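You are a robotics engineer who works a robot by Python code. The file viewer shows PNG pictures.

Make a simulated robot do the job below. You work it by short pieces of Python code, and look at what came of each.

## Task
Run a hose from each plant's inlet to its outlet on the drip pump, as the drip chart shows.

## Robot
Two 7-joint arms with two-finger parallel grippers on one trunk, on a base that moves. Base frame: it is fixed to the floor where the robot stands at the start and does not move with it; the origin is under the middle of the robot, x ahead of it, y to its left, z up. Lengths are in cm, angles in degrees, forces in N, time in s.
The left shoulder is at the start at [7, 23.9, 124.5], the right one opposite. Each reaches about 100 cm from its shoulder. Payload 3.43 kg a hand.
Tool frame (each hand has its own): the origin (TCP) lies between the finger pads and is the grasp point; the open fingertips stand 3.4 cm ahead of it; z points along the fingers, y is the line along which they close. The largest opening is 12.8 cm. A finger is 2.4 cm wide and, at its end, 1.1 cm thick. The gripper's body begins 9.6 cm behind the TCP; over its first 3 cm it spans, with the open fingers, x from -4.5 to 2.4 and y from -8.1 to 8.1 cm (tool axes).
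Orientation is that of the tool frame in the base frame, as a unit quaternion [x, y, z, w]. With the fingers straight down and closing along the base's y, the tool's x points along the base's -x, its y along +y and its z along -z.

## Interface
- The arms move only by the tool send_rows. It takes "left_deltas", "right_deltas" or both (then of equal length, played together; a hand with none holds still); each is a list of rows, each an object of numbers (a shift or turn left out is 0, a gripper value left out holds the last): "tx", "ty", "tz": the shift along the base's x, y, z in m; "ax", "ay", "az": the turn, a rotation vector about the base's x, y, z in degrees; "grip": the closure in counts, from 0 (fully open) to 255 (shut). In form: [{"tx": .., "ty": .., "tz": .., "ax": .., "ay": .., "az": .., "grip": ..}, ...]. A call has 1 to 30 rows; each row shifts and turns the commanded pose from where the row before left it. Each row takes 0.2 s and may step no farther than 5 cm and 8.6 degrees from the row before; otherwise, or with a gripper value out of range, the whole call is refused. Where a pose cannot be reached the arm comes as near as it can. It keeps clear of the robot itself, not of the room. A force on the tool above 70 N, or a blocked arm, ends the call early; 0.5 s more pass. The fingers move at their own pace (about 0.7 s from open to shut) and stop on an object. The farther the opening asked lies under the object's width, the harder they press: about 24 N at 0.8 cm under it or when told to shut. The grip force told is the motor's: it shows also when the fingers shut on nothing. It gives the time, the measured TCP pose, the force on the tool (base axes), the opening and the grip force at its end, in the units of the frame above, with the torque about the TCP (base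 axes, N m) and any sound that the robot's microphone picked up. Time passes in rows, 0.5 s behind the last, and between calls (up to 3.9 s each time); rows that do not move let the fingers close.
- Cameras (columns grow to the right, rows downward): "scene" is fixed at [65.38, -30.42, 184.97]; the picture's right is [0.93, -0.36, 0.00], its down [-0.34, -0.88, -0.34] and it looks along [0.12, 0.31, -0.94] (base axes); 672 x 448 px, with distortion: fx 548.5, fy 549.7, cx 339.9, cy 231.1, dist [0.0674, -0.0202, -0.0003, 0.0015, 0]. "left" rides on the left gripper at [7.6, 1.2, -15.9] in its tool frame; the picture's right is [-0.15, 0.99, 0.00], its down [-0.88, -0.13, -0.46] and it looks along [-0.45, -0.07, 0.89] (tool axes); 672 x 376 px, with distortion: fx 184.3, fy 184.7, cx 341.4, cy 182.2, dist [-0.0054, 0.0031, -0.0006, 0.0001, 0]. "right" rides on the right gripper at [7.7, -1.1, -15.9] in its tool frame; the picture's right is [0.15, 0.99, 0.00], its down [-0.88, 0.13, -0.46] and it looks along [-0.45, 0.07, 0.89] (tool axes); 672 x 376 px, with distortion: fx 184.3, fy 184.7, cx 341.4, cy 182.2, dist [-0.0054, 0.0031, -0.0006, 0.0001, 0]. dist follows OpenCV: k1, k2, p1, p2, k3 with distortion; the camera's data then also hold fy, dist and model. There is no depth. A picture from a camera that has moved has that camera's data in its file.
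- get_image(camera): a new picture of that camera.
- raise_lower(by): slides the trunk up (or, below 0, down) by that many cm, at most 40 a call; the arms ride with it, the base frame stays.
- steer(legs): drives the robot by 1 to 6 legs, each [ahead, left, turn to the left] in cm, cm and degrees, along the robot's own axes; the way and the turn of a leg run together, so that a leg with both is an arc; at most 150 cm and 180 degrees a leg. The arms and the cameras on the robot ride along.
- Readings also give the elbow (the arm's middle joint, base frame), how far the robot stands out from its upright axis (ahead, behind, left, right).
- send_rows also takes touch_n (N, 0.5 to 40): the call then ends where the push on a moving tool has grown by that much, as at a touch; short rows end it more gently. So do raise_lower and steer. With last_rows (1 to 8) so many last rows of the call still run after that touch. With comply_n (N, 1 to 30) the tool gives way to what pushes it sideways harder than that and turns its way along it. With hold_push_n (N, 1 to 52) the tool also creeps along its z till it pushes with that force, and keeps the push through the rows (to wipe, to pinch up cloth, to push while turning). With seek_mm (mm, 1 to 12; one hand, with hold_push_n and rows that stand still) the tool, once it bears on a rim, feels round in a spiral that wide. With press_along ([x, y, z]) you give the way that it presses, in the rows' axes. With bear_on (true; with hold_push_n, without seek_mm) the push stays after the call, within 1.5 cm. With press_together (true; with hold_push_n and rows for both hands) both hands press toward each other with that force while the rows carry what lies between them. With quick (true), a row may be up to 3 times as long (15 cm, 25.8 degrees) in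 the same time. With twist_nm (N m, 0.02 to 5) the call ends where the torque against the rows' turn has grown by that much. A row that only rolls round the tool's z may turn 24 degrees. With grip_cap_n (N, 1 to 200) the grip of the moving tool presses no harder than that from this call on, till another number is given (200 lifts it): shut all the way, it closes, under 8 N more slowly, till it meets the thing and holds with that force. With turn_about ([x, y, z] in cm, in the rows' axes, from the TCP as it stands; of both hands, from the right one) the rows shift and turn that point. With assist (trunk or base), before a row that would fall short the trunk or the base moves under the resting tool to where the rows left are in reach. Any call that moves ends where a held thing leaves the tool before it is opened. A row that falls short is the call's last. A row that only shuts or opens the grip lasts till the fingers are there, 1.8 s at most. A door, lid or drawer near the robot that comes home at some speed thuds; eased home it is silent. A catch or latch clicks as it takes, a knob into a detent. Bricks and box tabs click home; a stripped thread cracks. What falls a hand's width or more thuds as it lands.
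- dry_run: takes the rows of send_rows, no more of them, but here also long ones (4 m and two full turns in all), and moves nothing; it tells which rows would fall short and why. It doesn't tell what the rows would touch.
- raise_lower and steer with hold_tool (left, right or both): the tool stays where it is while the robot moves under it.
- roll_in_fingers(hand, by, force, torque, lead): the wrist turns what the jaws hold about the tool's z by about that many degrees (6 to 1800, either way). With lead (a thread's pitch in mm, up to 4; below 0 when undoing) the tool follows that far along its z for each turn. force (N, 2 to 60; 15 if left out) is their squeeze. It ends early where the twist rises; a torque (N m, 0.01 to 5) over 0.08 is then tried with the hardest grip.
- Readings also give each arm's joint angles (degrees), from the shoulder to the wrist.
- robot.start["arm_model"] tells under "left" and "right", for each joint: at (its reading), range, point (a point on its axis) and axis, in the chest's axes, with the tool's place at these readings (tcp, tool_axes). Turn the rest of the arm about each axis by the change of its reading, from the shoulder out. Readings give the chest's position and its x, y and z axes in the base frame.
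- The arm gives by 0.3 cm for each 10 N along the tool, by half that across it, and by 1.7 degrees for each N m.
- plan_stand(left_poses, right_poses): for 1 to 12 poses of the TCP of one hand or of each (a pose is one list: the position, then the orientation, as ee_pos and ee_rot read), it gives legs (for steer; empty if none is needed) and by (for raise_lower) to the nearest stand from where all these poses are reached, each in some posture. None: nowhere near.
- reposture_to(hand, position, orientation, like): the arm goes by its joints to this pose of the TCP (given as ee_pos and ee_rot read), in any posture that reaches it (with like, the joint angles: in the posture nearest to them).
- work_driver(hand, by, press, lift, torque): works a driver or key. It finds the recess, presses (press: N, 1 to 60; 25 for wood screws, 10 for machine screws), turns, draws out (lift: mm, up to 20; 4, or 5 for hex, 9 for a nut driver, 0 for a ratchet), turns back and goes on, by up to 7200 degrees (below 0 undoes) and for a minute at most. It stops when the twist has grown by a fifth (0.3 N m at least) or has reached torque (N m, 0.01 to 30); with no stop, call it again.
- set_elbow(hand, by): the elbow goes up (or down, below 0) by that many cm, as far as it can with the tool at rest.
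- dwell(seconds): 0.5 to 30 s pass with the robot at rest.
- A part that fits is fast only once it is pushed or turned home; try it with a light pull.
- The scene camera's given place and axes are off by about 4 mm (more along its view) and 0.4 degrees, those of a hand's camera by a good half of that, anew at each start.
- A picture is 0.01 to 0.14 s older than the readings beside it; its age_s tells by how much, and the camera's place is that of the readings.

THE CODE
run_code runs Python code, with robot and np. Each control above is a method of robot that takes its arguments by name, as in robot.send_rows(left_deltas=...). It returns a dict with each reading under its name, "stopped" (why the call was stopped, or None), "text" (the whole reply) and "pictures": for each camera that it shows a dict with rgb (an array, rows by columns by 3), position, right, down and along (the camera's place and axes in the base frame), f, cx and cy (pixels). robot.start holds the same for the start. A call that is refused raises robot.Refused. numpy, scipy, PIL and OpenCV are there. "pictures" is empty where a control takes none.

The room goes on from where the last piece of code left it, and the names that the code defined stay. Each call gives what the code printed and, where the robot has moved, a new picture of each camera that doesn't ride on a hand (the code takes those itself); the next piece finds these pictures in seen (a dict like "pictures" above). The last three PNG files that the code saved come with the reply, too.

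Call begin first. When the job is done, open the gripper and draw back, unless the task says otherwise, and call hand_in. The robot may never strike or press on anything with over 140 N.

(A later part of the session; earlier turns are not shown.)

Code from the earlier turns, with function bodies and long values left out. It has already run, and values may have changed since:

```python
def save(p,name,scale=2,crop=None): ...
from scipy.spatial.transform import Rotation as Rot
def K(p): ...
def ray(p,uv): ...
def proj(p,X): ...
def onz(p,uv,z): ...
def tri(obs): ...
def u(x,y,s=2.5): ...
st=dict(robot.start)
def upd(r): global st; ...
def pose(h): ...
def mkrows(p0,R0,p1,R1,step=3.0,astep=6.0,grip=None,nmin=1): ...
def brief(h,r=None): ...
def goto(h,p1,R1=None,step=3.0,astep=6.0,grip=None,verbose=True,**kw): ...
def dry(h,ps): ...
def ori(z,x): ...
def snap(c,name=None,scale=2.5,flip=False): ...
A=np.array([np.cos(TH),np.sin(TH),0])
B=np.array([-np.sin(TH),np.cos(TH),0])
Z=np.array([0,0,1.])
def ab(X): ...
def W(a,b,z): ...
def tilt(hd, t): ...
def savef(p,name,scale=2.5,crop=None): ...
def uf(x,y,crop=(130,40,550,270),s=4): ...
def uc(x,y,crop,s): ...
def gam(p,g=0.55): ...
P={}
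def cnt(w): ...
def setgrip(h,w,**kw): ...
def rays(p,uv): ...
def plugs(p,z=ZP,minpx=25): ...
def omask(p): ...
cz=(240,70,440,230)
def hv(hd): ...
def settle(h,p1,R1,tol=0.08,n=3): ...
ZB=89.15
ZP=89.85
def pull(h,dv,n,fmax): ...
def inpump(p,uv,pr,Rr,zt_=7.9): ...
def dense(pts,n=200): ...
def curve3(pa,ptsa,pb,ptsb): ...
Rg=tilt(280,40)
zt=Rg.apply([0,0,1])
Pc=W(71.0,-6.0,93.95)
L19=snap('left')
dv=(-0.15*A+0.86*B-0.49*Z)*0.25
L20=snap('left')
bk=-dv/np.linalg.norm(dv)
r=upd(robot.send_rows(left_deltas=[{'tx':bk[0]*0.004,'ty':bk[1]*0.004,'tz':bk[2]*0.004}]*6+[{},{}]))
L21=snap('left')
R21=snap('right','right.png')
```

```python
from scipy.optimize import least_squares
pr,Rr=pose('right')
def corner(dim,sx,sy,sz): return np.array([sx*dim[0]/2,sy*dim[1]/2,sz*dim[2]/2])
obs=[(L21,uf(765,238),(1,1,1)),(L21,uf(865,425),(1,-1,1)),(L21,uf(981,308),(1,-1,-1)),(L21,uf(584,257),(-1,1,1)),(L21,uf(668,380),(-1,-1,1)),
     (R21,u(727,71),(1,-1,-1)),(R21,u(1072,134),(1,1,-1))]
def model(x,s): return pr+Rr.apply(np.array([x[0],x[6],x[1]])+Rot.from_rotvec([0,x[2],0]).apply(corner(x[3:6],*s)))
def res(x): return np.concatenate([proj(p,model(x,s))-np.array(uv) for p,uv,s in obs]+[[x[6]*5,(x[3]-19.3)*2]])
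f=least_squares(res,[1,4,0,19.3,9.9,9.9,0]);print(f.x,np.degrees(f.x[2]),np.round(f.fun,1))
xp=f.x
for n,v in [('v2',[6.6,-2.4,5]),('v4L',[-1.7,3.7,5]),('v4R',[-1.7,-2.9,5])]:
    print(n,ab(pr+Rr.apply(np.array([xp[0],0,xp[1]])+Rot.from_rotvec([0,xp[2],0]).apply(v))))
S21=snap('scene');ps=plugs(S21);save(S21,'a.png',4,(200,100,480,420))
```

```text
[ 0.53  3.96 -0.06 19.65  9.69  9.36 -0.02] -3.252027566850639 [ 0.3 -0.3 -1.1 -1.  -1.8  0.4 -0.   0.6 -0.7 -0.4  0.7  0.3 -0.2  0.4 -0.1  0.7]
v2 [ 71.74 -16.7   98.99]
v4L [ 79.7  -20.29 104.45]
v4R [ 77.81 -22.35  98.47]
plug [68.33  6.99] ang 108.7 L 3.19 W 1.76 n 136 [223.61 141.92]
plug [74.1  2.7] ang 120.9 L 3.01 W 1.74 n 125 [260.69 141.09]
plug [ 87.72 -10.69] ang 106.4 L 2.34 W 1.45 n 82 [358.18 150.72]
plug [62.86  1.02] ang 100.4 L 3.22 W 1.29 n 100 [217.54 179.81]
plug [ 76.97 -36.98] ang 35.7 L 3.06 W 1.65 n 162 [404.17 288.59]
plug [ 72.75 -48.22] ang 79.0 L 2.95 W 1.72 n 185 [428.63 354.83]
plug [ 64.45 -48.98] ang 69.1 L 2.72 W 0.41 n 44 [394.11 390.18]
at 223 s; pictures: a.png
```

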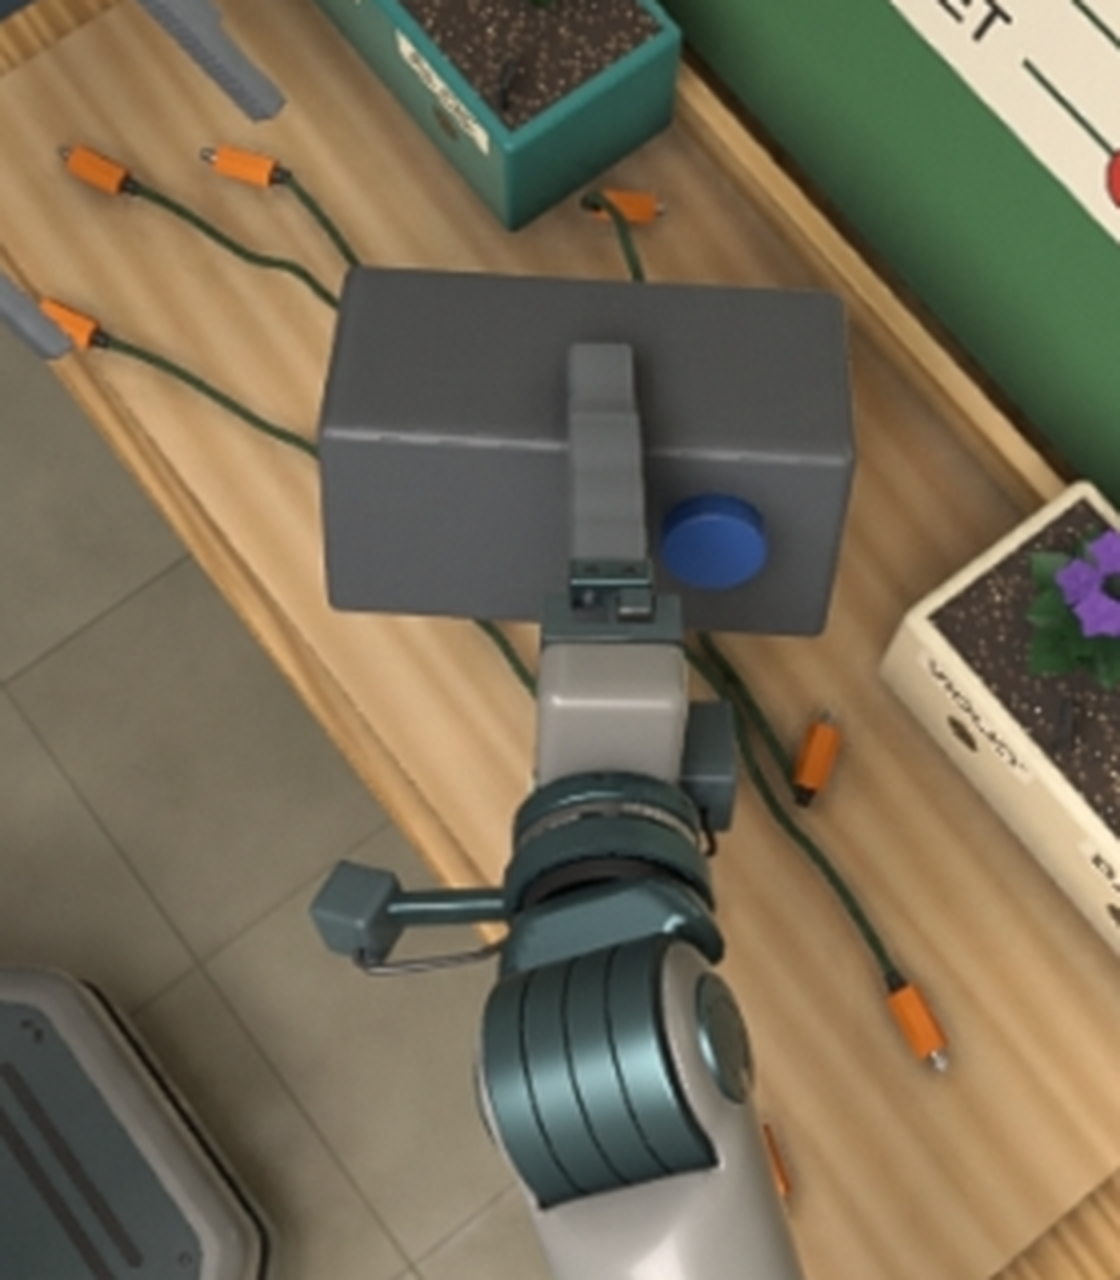

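```python
goto('left',W(68,3,103),tilt(275,50),step=1.5,astep=4)
Rfix=Rot.from_rotvec([0,-xp[2],0])
def RPump(roll,yaw=-2): return Rot.from_rotvec(np.radians(yaw)*Z)*Rot.from_rotvec(np.radians(roll)*A)*tilt(0,0)*Rfix
r=dry('right',[(W(73,-26,109),RPump(58,-25)),(W(75,-25.5,112),RPump(50,-2))])
if 'every row' in r['text']:
    goto('right',W(73,-26,109),RPump(58,-25),step=0.4,astep=1.5)
    goto('right',W(75,-25.5,112),RPump(50,-2),step=0.4,astep=1.5)
print(st['right_ft_torque'])
L22=snap('left');savef(L22,'b.png',4,(130,40,550,270))
R22=snap('right','right.png')
```

```text
left pos [ 64.02  22.32 103.09] F [-0.2, -0.9, -0.1] w 12.78 gf 0.0 J [99.4, 65.5, -114.9, 111.3, -44.6, 41.0, 112.4] stopped None
   err [-0.13 -0.43  0.09] 0.4
every row is in reach
right pos [ 77.54  -3.65 109.17] F [-0.1, 0.1, -19.0] w 10.21 gf 24.4 J [67.7, 47.8, -67.7, 118.3, -97.8, 43.1, -91.5] stopped None
   err [ 0.13 -0.13  0.17] 0.46
right pos [ 79.18  -2.34 112.07] F [0.0, -0.1, -18.5] w 10.21 gf 24.0 J [75.0, 38.5, -65.1, 98.5, -69.7, 65.9, -126.5] stopped None
   err [0.   0.12 0.07] 0.45
[-0.56, -0.29, 0.02]
at 232 s; pictures: scene, b.png, right.png
```

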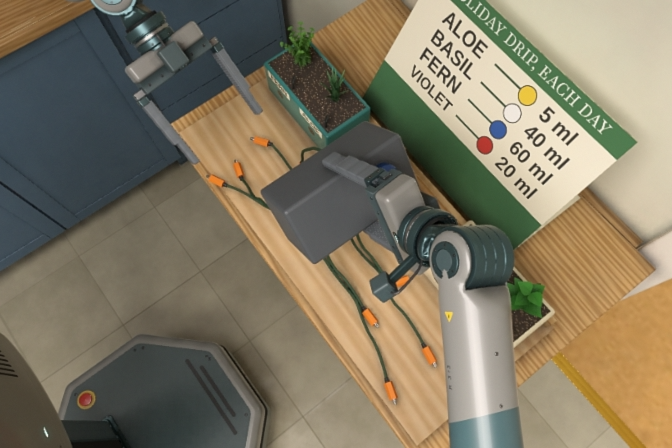

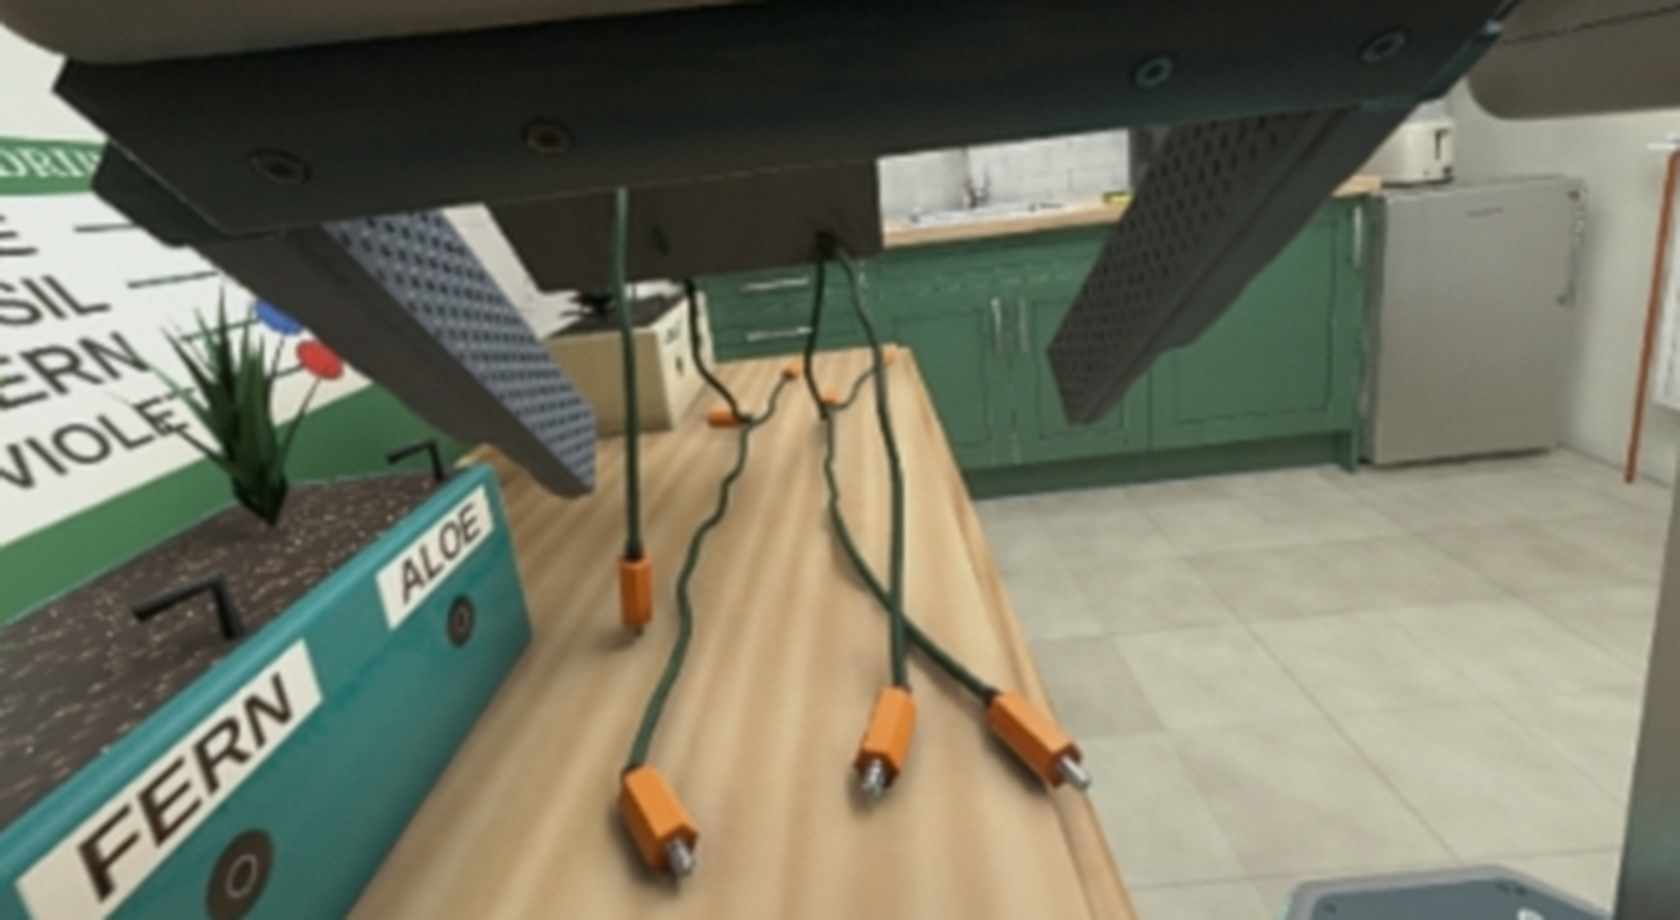

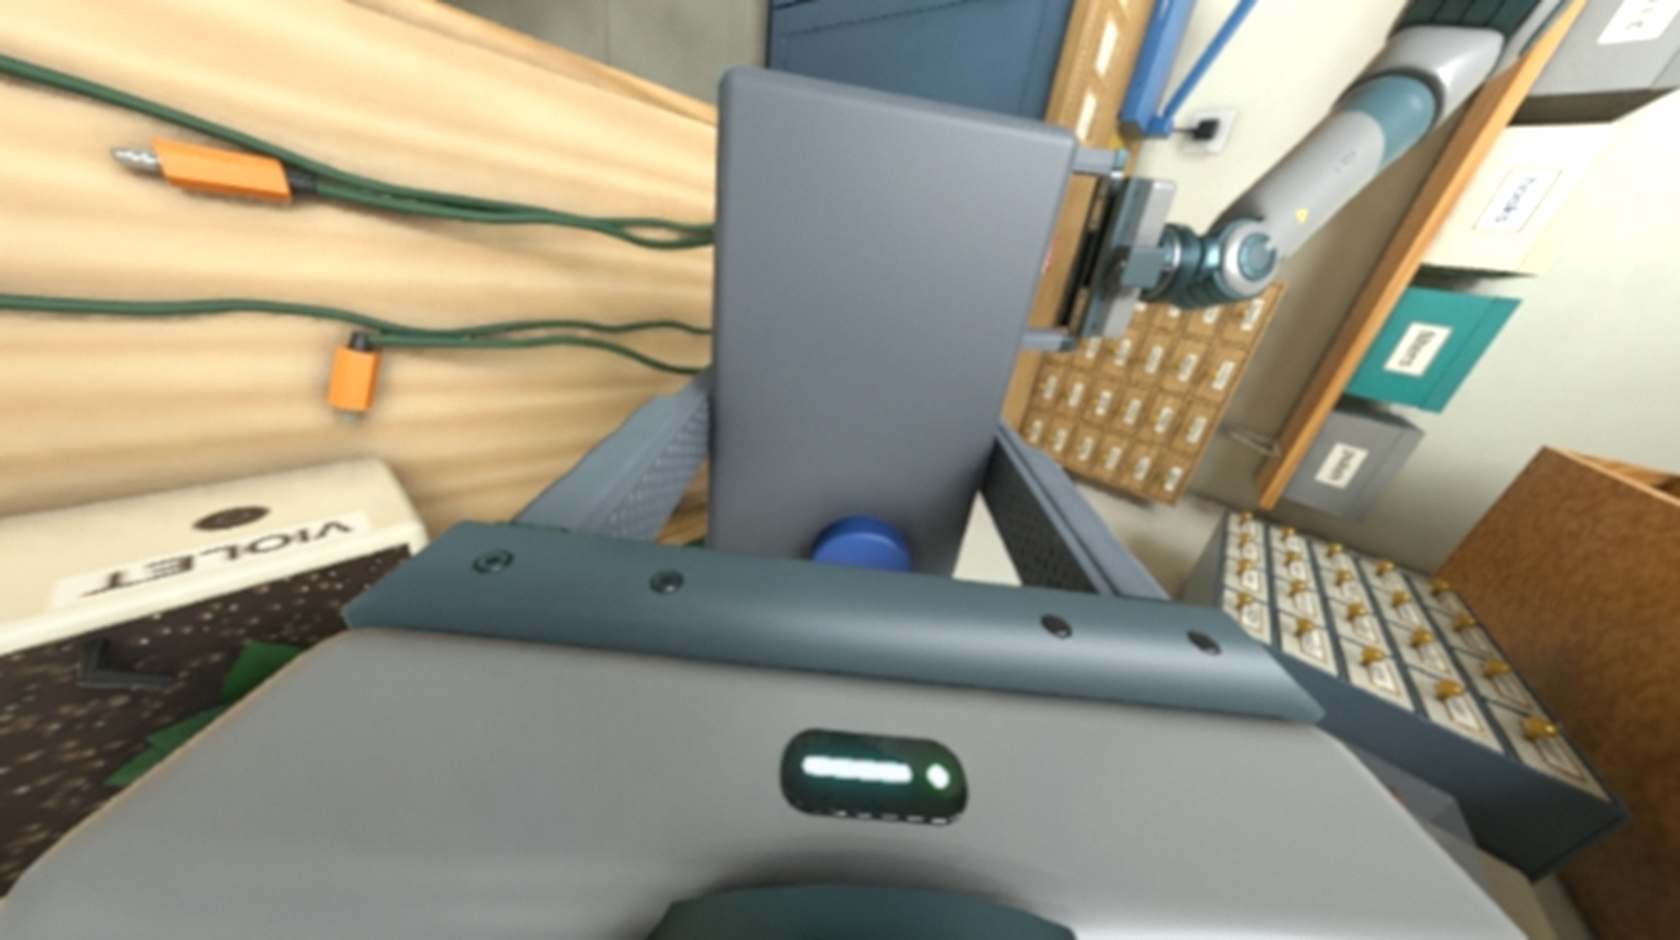

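```python
print(ab(onz(L22,uf(636,640),89.2)))
goto('left',W(73,0,98),tilt(288,58),step=1.5,astep=4,grip=cnt(3.2))
L23=snap('left');savef(L23,'b.png',4,(130,40,550,270))
```

```text
[77.61 -8.02 89.2 ]
left pos [69.76 21.65 98.07] F [-0.5, -0.2, -0.2] w 3.23 gf 0.1 J [87.3, 61.8, -111.1, 107.2, -39.0, 24.1, 108.9] stopped None
   err [-0.05  0.31  0.07] 0.45
at 234 s; pictures: scene, b.png
```

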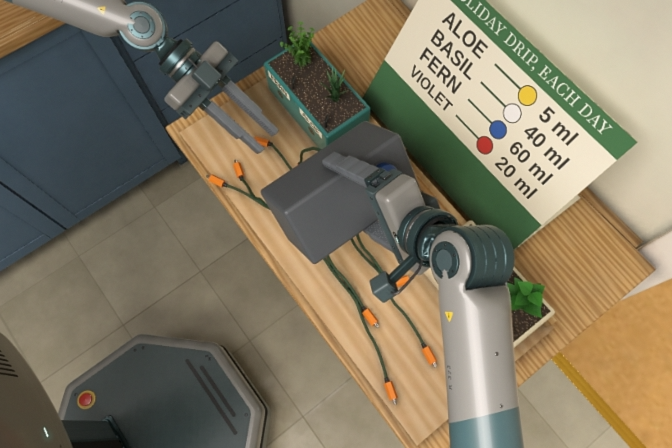

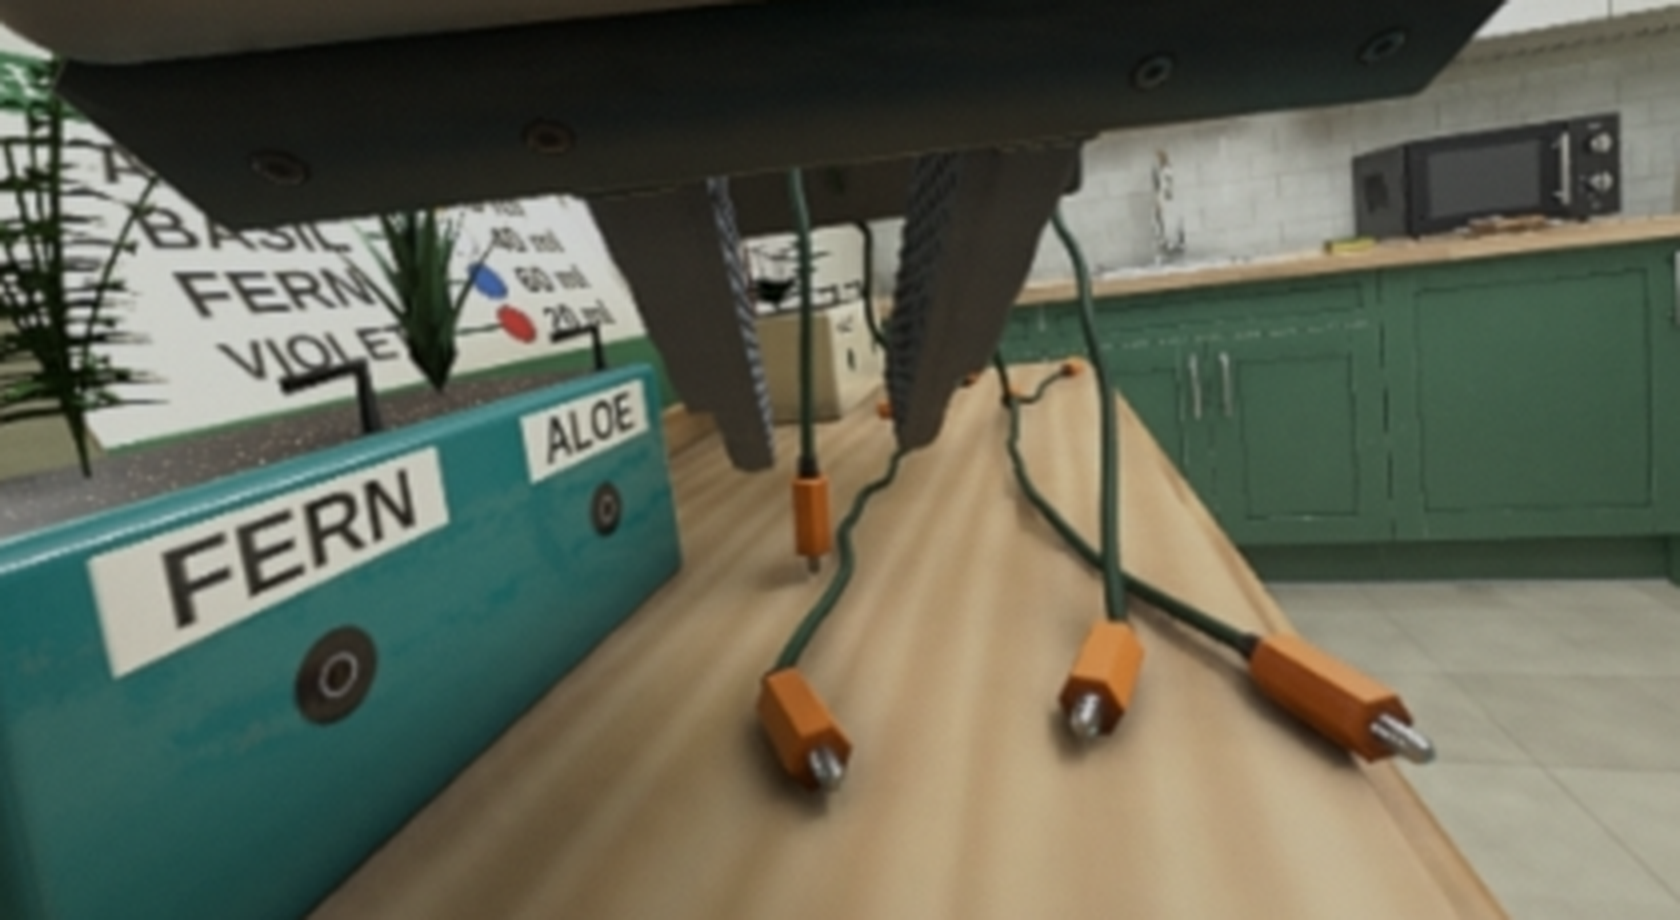

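```python
for n,a_,b_ in [('rear',(635,562),(811,480)),('front',(637,625),(815,553)),('tip',(637,640),(815,574))]:
    X,e=tri([(L22,uf(*a_)),(L23,uf(*b_))]);print(n,ab(X),e);P[n]=X
Pc=(P['rear']+P['front'])/2
Rg=tilt(290,58);zt=Rg.apply([0,0,1])
dry('left',[(Pc-6*zt,Rg),(Pc-2.5*zt,Rg)])
print(ab(Pc-2.5*zt),'cam',ab(Pc-2.5*zt+Rg.apply([7.6,1.2,-15.9])),'body',ab(Pc-2.5*zt+Rg.apply([2.4,-8.1,-9.6])),ab(Pc-2.5*zt+Rg.apply([2.4,8.1,-9.6])))
```

```text
rear [76.52 -7.51 93.04] [0.33, 0.33]
front [76.55 -6.72 90.67] [0.41, 0.41]
tip [76.78 -7.07 89.76] [0.43, 0.43]
every row is in reach
[75.81 -5.12 93.18] cam [70.95 11.75 95.16] body [64.98  0.95 96.23] [80.2   6.5  96.23]
at 234 s; pictures: scene
```

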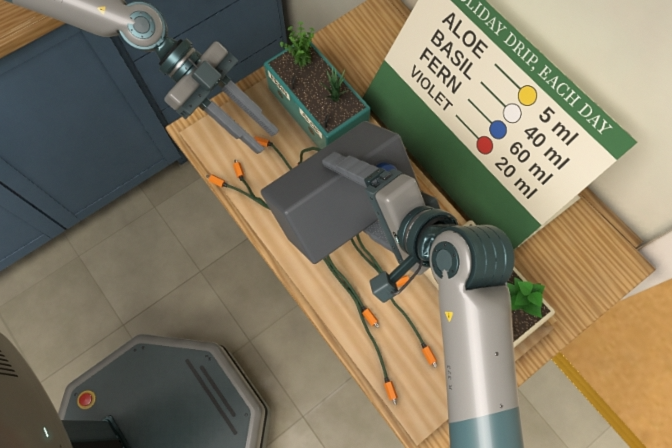

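```python
upd(robot.send_rows(right_deltas=[{'tz':-0.0025}]*4));robot.dwell(seconds=2)
La=snap('left')
goto('left',W(70,-1,99),tilt(305,45),step=1.5,astep=4)
Lb=snap('left')
savef(La,'a.png',6,cz);savef(Lb,'b.png',6,cz)
```

```text
left pos [67.24 19.33 98.99] F [-0.2, 0.3, -0.2] w 3.23 gf 0.1 J [23.1, 26.1, -5.1, 125.2, -119.7, 96.9, 164.0] stopped None
   err [ 0.01 -0.18 -0.01] 0.38
at 243 s; pictures: scene, a.png, b.png
```

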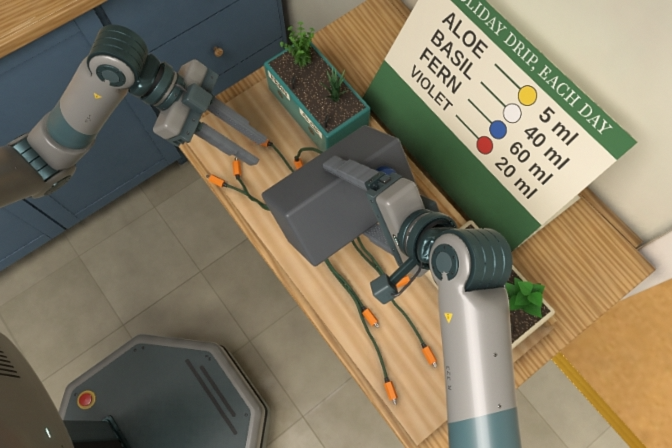

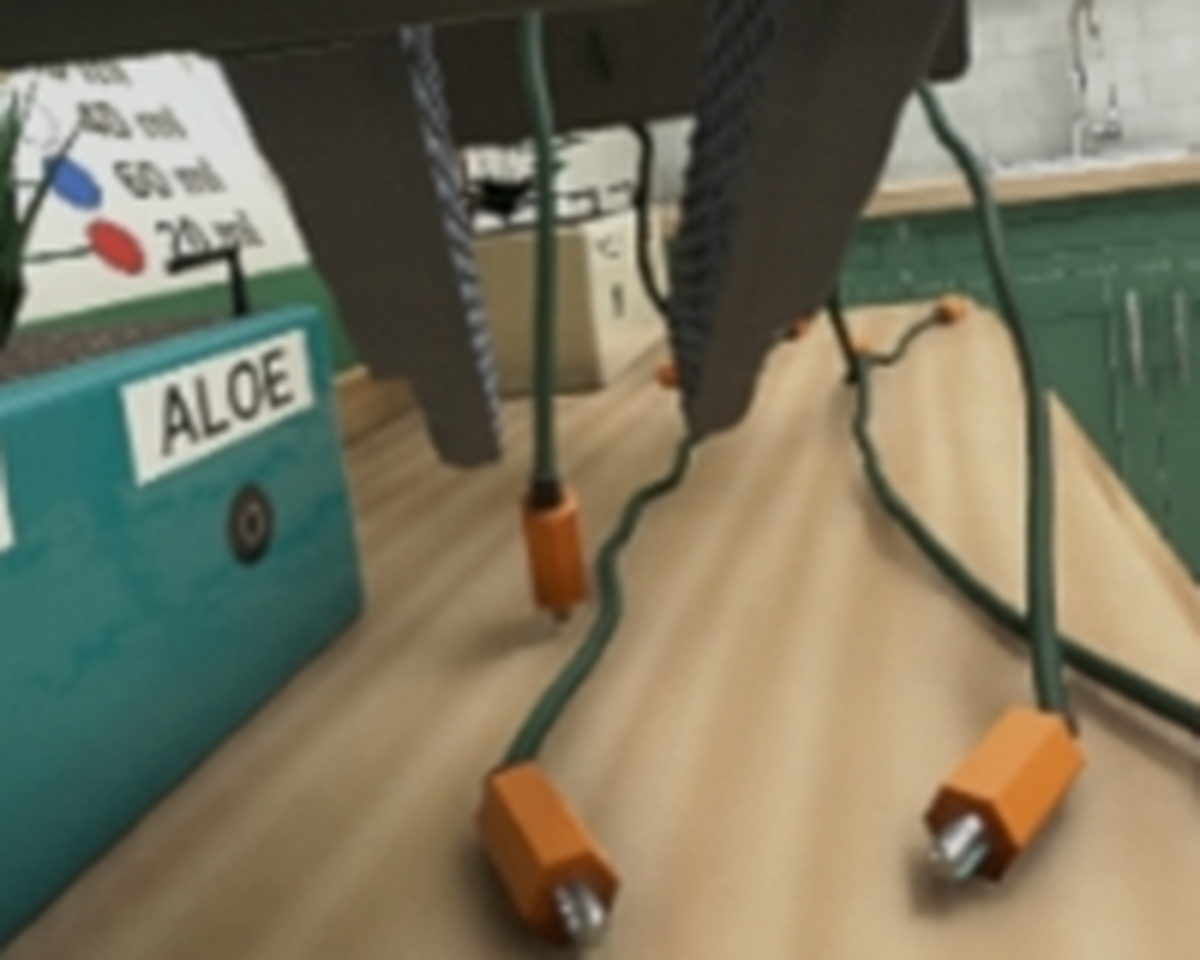

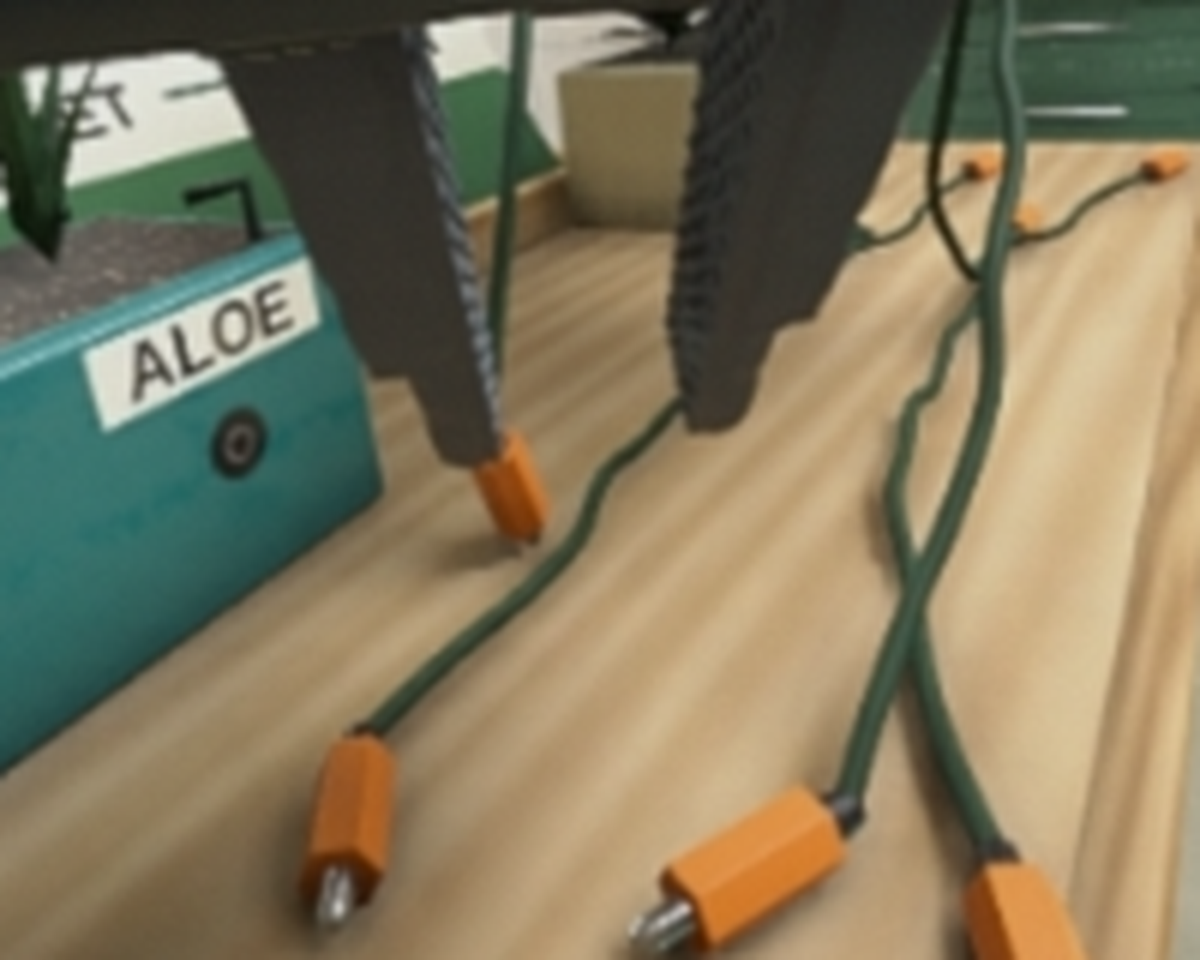

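```python
print('elbow',ab(st['left_elbow']))
for n,a_,b_ in [('rear',(549,503),(497,452)),('front',(561,598),(524,522)),('tip',(563,625),(527,548))]:
    X,e=tri([(La,uf(*a_,cz,6)),(Lb,uf(*b_,cz,6))]);print(n,ab(X),e);P[n]=X
Pc=(P['rear']+P['front'])/2
Rg=tilt(292,50);zt=Rg.apply([0,0,1])
dry('left',[(Pc-6*zt,Rg),(Pc-2.5*zt,Rg)])
print(ab(Pc-2.5*zt),'cam',ab(Pc-2.5*zt+Rg.apply([7.6,1.2,-15.9])),'body',ab(Pc-2.5*zt+Rg.apply([2.4,-8.1,-9.6])),ab(Pc-2.5*zt+Rg.apply([2.4,8.1,-9.6])))
```

```text
elbow [38.36 22.29 91.39]
rear [76.14 -6.34 92.86] [0.06, 0.06]
front [76.55 -7.6  90.13] [0.09, 0.09]
tip [76.54 -7.54 89.44] [0.05, 0.05]
every row is in reach
[75.62 -5.19 93.1 ] cam [70.34 11.08 97.5 ] body [64.78  0.02 97.43] [79.8   6.09 97.43]
at 243 s; pictures: scene
```

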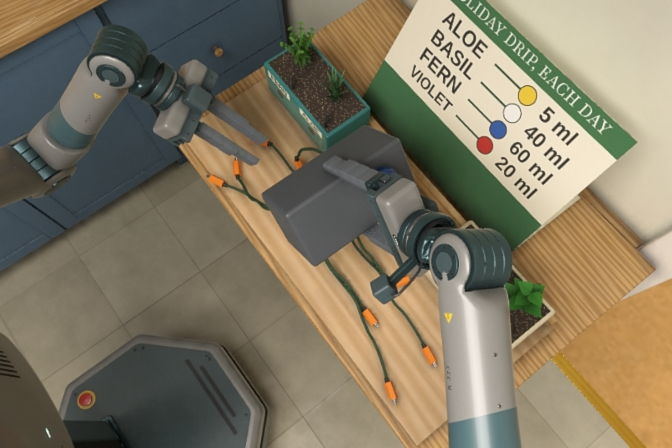

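```python
goto('left',W(68,5,104),tilt(280,30),step=1.5,astep=4)
print('elbow',ab(st['left_elbow']))
r=upd(robot.set_elbow(hand='left',by=30));brief('left');print('elbow',ab(st['left_elbow']))
r=dry('left',[(W(68,6,104),tilt(210,5)),(W(72,4,100),tilt(123,-10))])
```

```text
left pos [ 63.61  24.75 103.84] F [0.3, 0.3, -0.4] w 3.23 gf 0.1 J [41.6, 43.1, -19.0, 115.4, -94.8, 105.3, 150.9] stopped None
   err [ 0.04  0.09 -0.16] 0.31
elbow [ 43.73  32.43 103.84]
left pos [ 63.6   24.72 103.87] F [-0.5, -0.4, 0.8] w 3.23 gf 0.0 J [115.4, 60.4, -125.0, 115.4, -65.3, 48.4, 141.3] stopped None
elbow [ 42.15  39.71 134.01]
every row is in reach
at 248 s; pictures: scene
```

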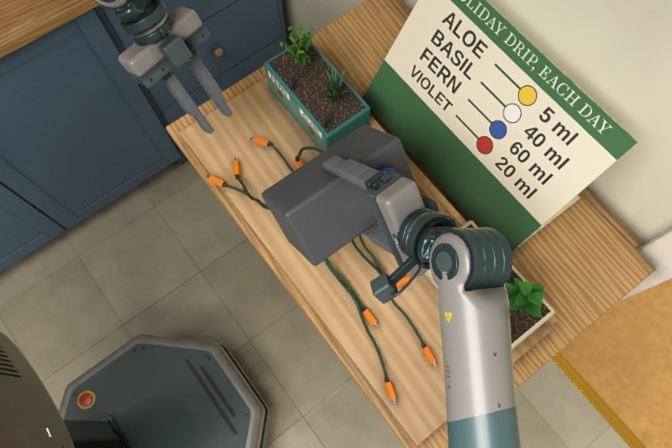

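```python
def grasp_pose(c,hd,t,back=0.0):
    z=ZB+0.08+1.2*abs(np.sin(np.radians(t)))+3.4*np.cos(np.radians(t))
    p=W(c[0],c[1],z)-hv(hd)*((z-ZP)*np.tan(np.radians(t))+back)
    return p,tilt(hd,t)
def find(h,c,hd,name='a.png'):
    p=snap(h);ps=plugs(p);savef(p,name,6,cz)
    q=min(ps,key=lambda q:np.linalg.norm(q['c']-np.array(c)))
    a=q['ang']+180*np.round((hd-q['ang'])/180)
    print('->',q['c'],round(a,1));return q['c'],a
def hover(h,c,hd,t,up=2.2,back=0.0):
    p,Rg=grasp_pose(c,hd,t,back);goto(h,p+up*Z,Rg,step=1.5,astep=5,verbose=False);settle(h,p+up*Z,Rg)
def descend(h,c,hd,t,back=0.0):
    p,Rg=grasp_pose(c,hd,t,back);settle(h,p+1.7*Z,Rg)
    r=goto(h,p-0.5*Z,Rg,step=0.15,touch_n=3,verbose=False)
    dz=pose(h)[0][2]-p[2];print('touch dz',round(dz,2),'lateral',(pose(h)[0]-p)[:2],r['stopped'] and 'stopped')
    if dz>0.35: return False
    upd(robot.send_rows(**{h+'_deltas':[{'tz':0.0008}]}));setgrip(h,0);return True
goto('left',W(68,6,104),tilt(210,5));goto('left',W(72,4,100),tilt(123,-10))
hover('left',(74.35,1.7),123,-10)
c,hd=find('left',(74.35,1.7),123)
```

```text
left pos [ 63.26  25.75 104.01] F [0.3, -0.3, 0.2] w 3.23 gf 0.2 J [115.0, 46.7, -121.8, 111.2, -73.2, 72.1, 86.4] stopped None
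   err [-0.01  0.13  0.01] 0.32
left pos [ 67.5   24.74 100.02] F [-0.1, -0.3, -0.4] w 3.23 gf 0.1 J [106.6, 48.6, -116.6, 111.6, -85.4, 62.7, 3.3] stopped None
   err [-0.18 -0.14  0.02] 0.36
settled [74.04  2.08 95.  ] err [-0.01 -0.06  0.01] 0.04
plug [76.69 -7.88] ang 73.3 L 1.73 W 0.67 n 67 [360.39  73.25]
plug [74.36  1.76] ang 122.7 L 2.91 W 1.47 n 285 [342.12 163.04]
plug [67.63 -0.36] ang 59.5 L 2.82 W 0.76 n 142 [399.22 170.7 ]
plug [63.2  0.3] ang 116.8 L 2.92 W 0.75 n 133 [427.11 189.65]
plug [57.3  -1.82] ang 76.1 L 0.75 W 0.69 n 31 [476.16 194.39]
-> [74.36  1.76] 122.7
at 257 s; pictures: scene, a.png
```

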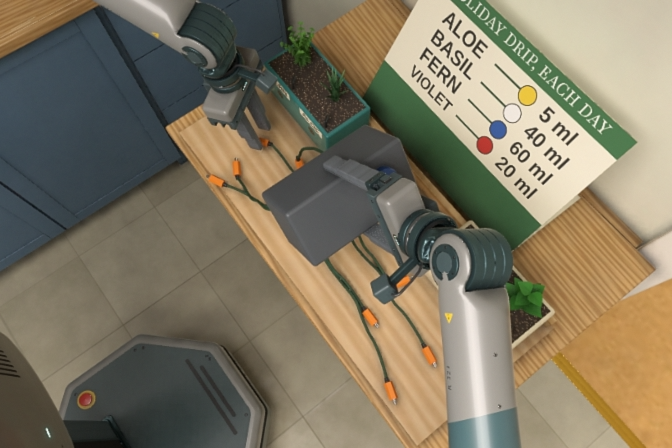

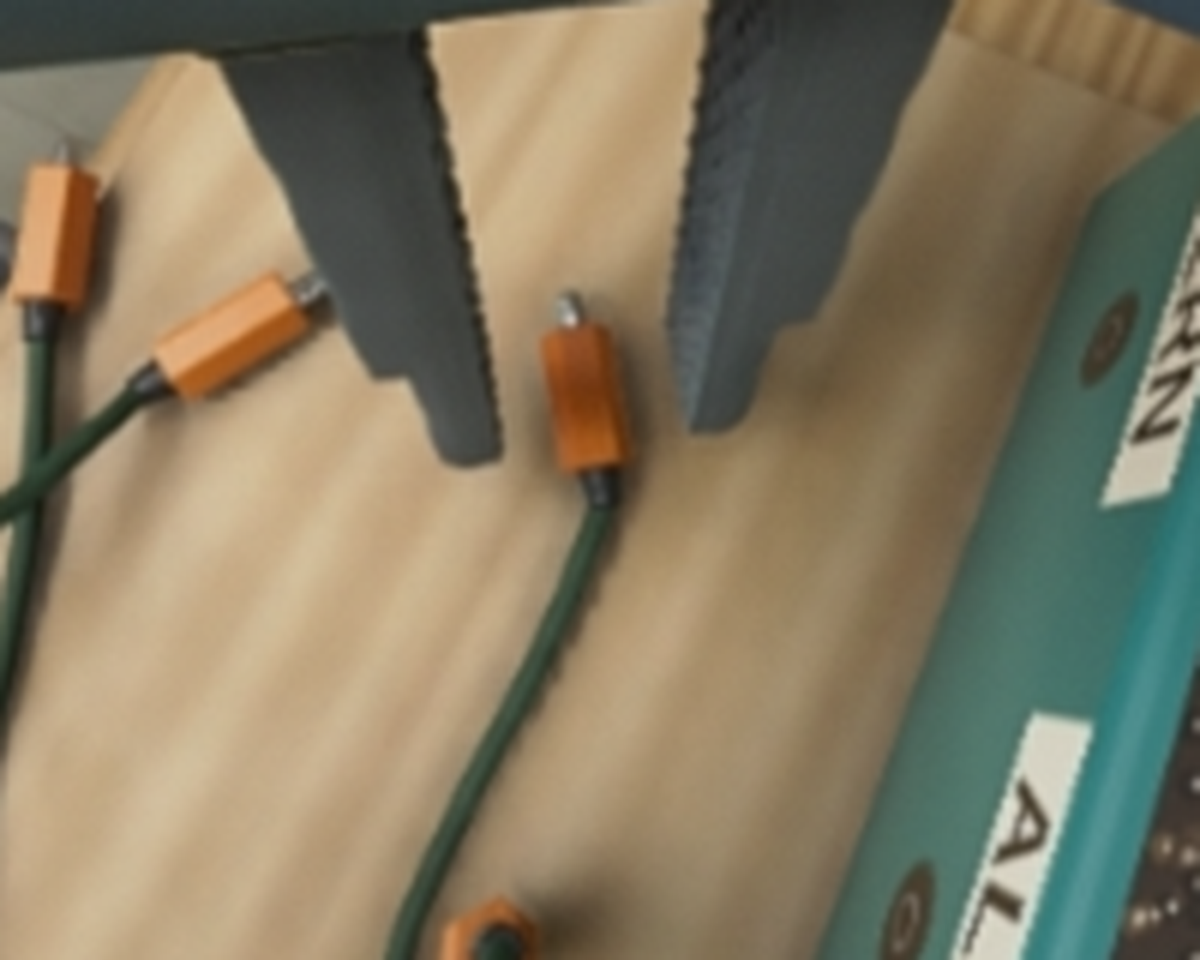

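```python
ok=descend('left',c,hd,-10)
if ok and 1.1<st['left_width']<1.5:
    goto('left',W(73.3,5,95),tilt(105,-10),step=1,astep=4)
    r=goto('left',W(73,18,96),tilt(95,-10),step=1.0,touch_n=2.5)
L24=snap('left');savef(L24,'a.png',2.5)
R24=snap('right','right.png')
```

```text
settled [74.21  2.22 94.47] err [ 0.11  0.06 -0.02] 0.27
touch dz 0.0 lateral [-0.02  0.01] stopped
left pos [70.07 23.9  92.77] F [-1.6, 0.6, 0.1] w 1.38 gf 24.4 J [99.0, 43.8, -118.2, 106.1, -91.2, 56.9, 4.6] stopped None
left pos [68.56 26.08 95.19] F [-0.6, 0.3, 0.0] w 1.38 gf 23.8 J [100.2, 47.9, -116.2, 105.5, -84.8, 60.5, -20.2] stopped None
   err [-0.08 -0.13  0.19] 0.31
left pos [64.45 38.48 95.86] F [0.5, 0.2, -0.2] w 1.38 gf 23.9 J [101.0, 59.5, -115.8, 98.7, -79.3, 66.3, -49.9] stopped None
   err [-0.1  -0.08 -0.14] 0.28
at 271 s; pictures: scene, a.png, right.png
```

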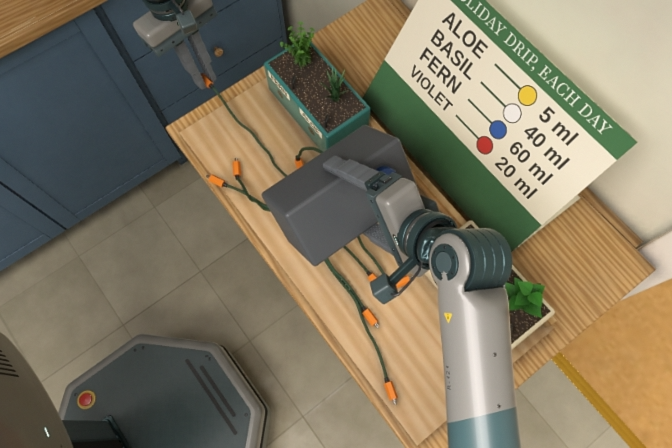

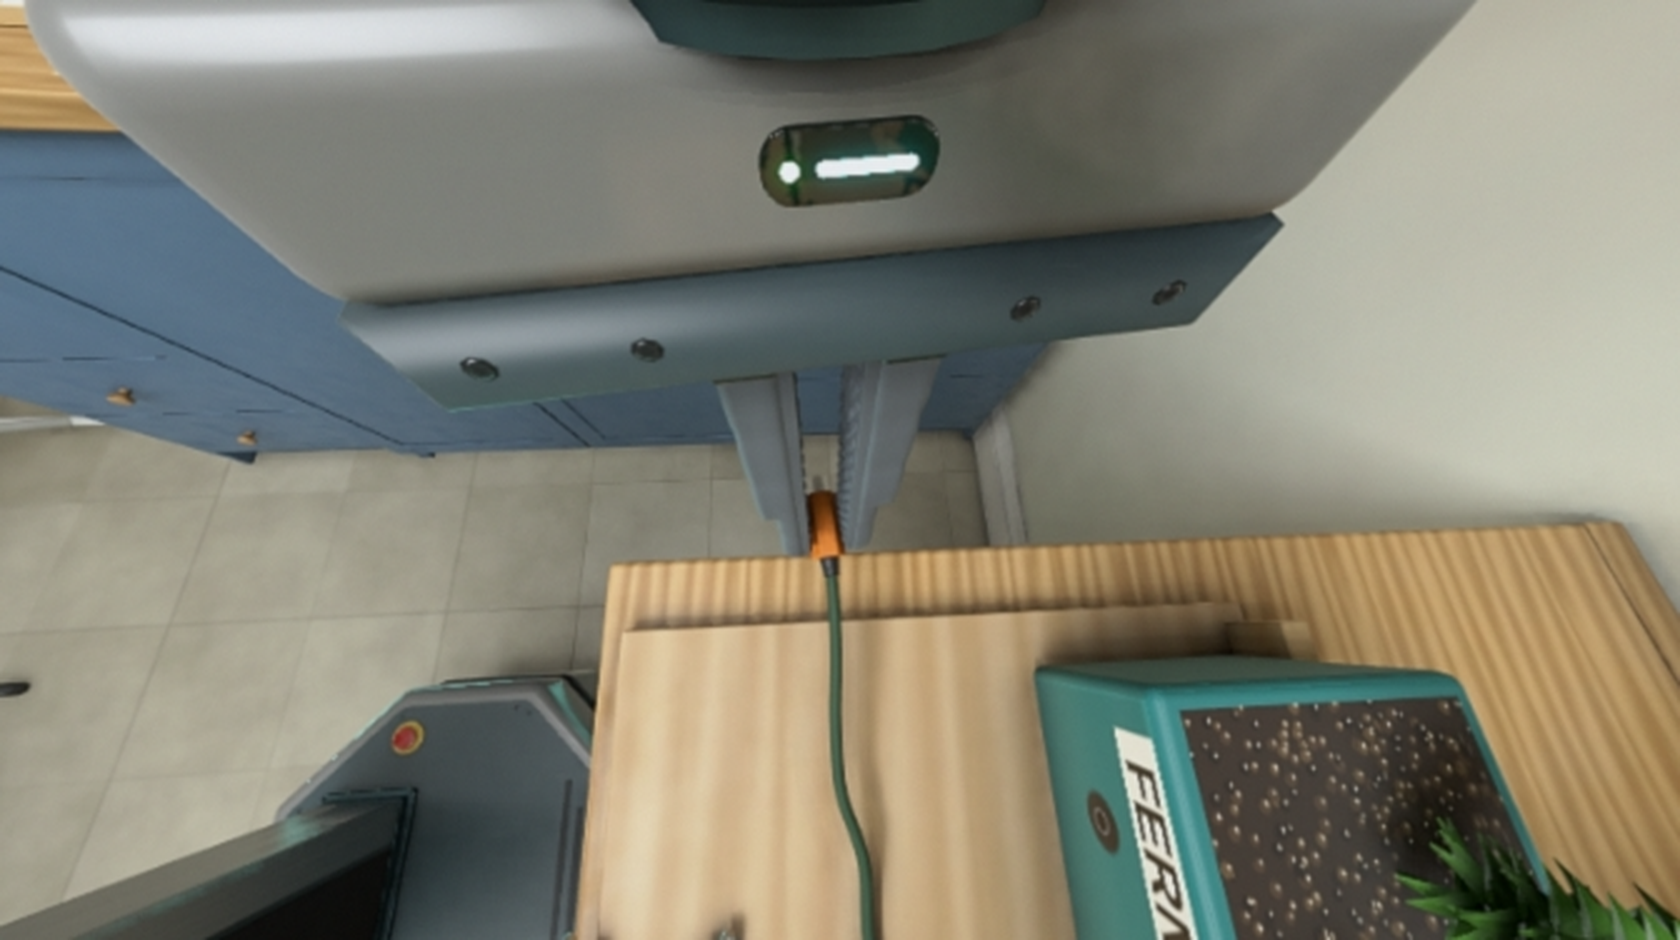

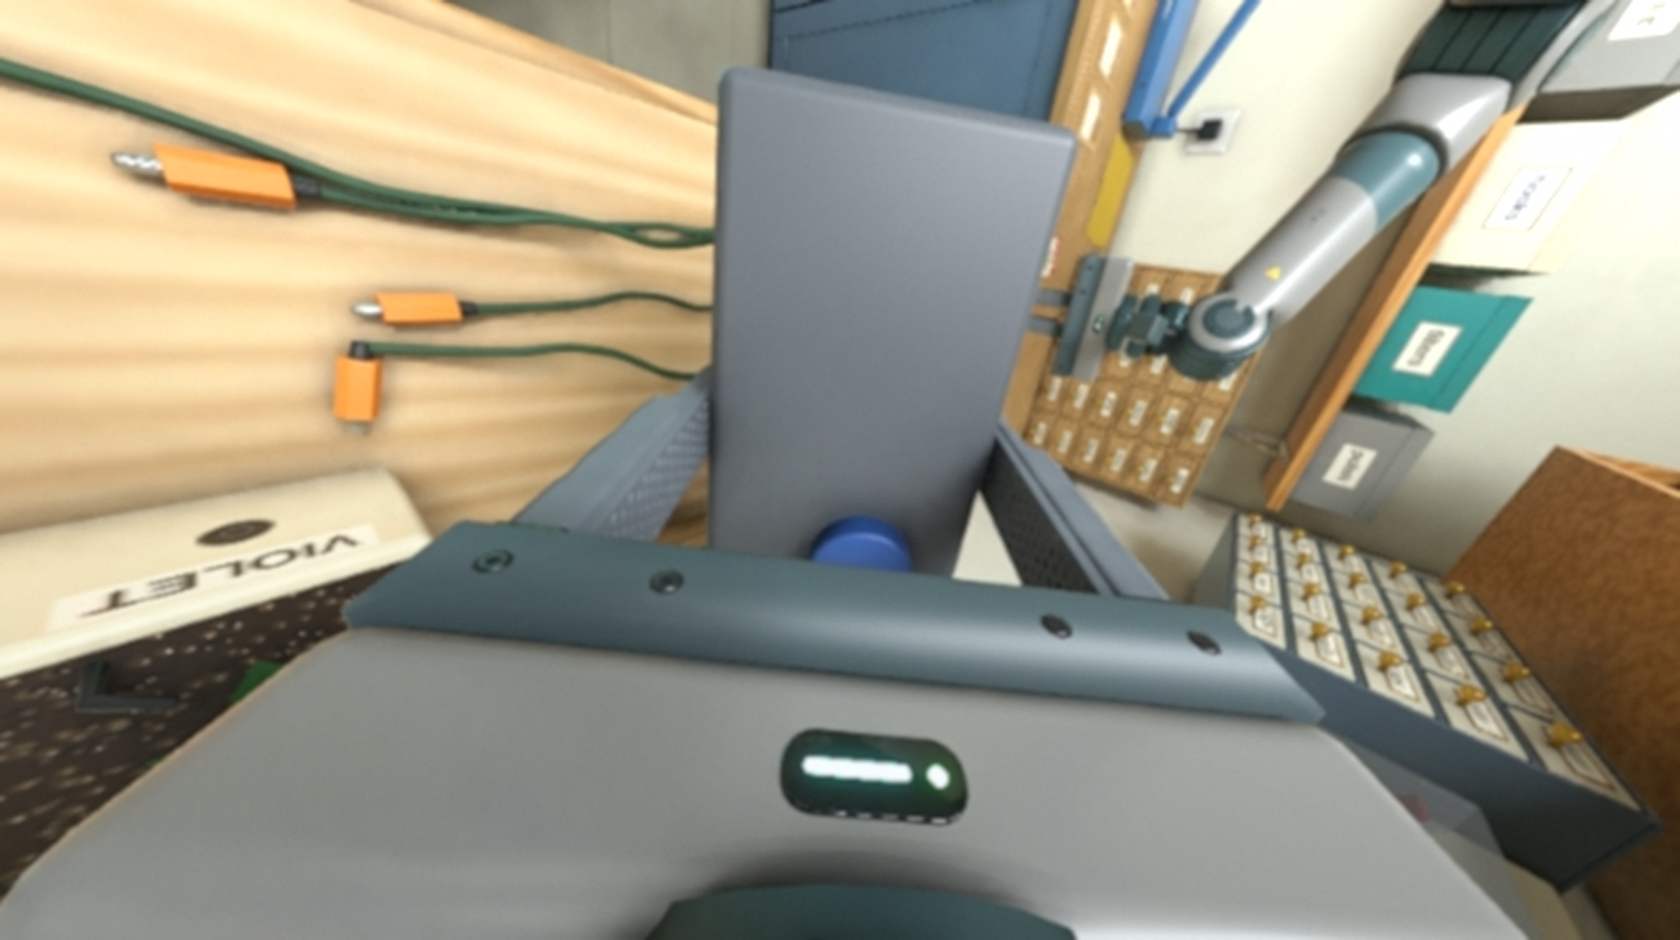

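```python
way=[(W(72,30,99),tilt(95,-10)),(W(70,35,112),tilt(95,-10)),(W(69,35,122),tilt(95,-10))]
r=dry('left',way)
if 'every row' in r['text']:
    for p_,R_ in way:
        r=goto('left',p_,R_,step=1.0,touch_n=2.5);print(ab(st['left_elbow']))
        if r['stopped']: break
L24=snap('left');savef(L24,'a.png',2.5)
```

```text
every row is in reach
left pos [59.95 50.02 99.01] F [0.3, -0.3, -0.3] w 1.38 gf 23.9 J [103.5, 68.0, -114.1, 88.9, -75.1, 74.5, -67.7] stopped None
   err [-0.13  0.28  0.01] 0.37
[ 39.01  42.41 129.04]
left pos [ 56.97  54.   112.08] F [-0.2, 0.6, -0.2] w 1.38 gf 23.9 J [116.4, 71.4, -110.9, 85.4, -72.7, 91.2, -71.5] stopped None
   err [0.26 0.06 0.08] 0.25
[ 35.78  43.31 132.28]
left pos [ 55.65  53.68 121.97] F [0.6, -0.4, 0.1] w 1.38 gf 23.7 J [126.1, 69.1, -109.2, 81.8, -70.0, 102.6, -70.4] stopped None
   err [-0.1   0.04 -0.03] 0.29
[ 35.39  42.8  135.22]
at 288 s; pictures: scene, a.png
```

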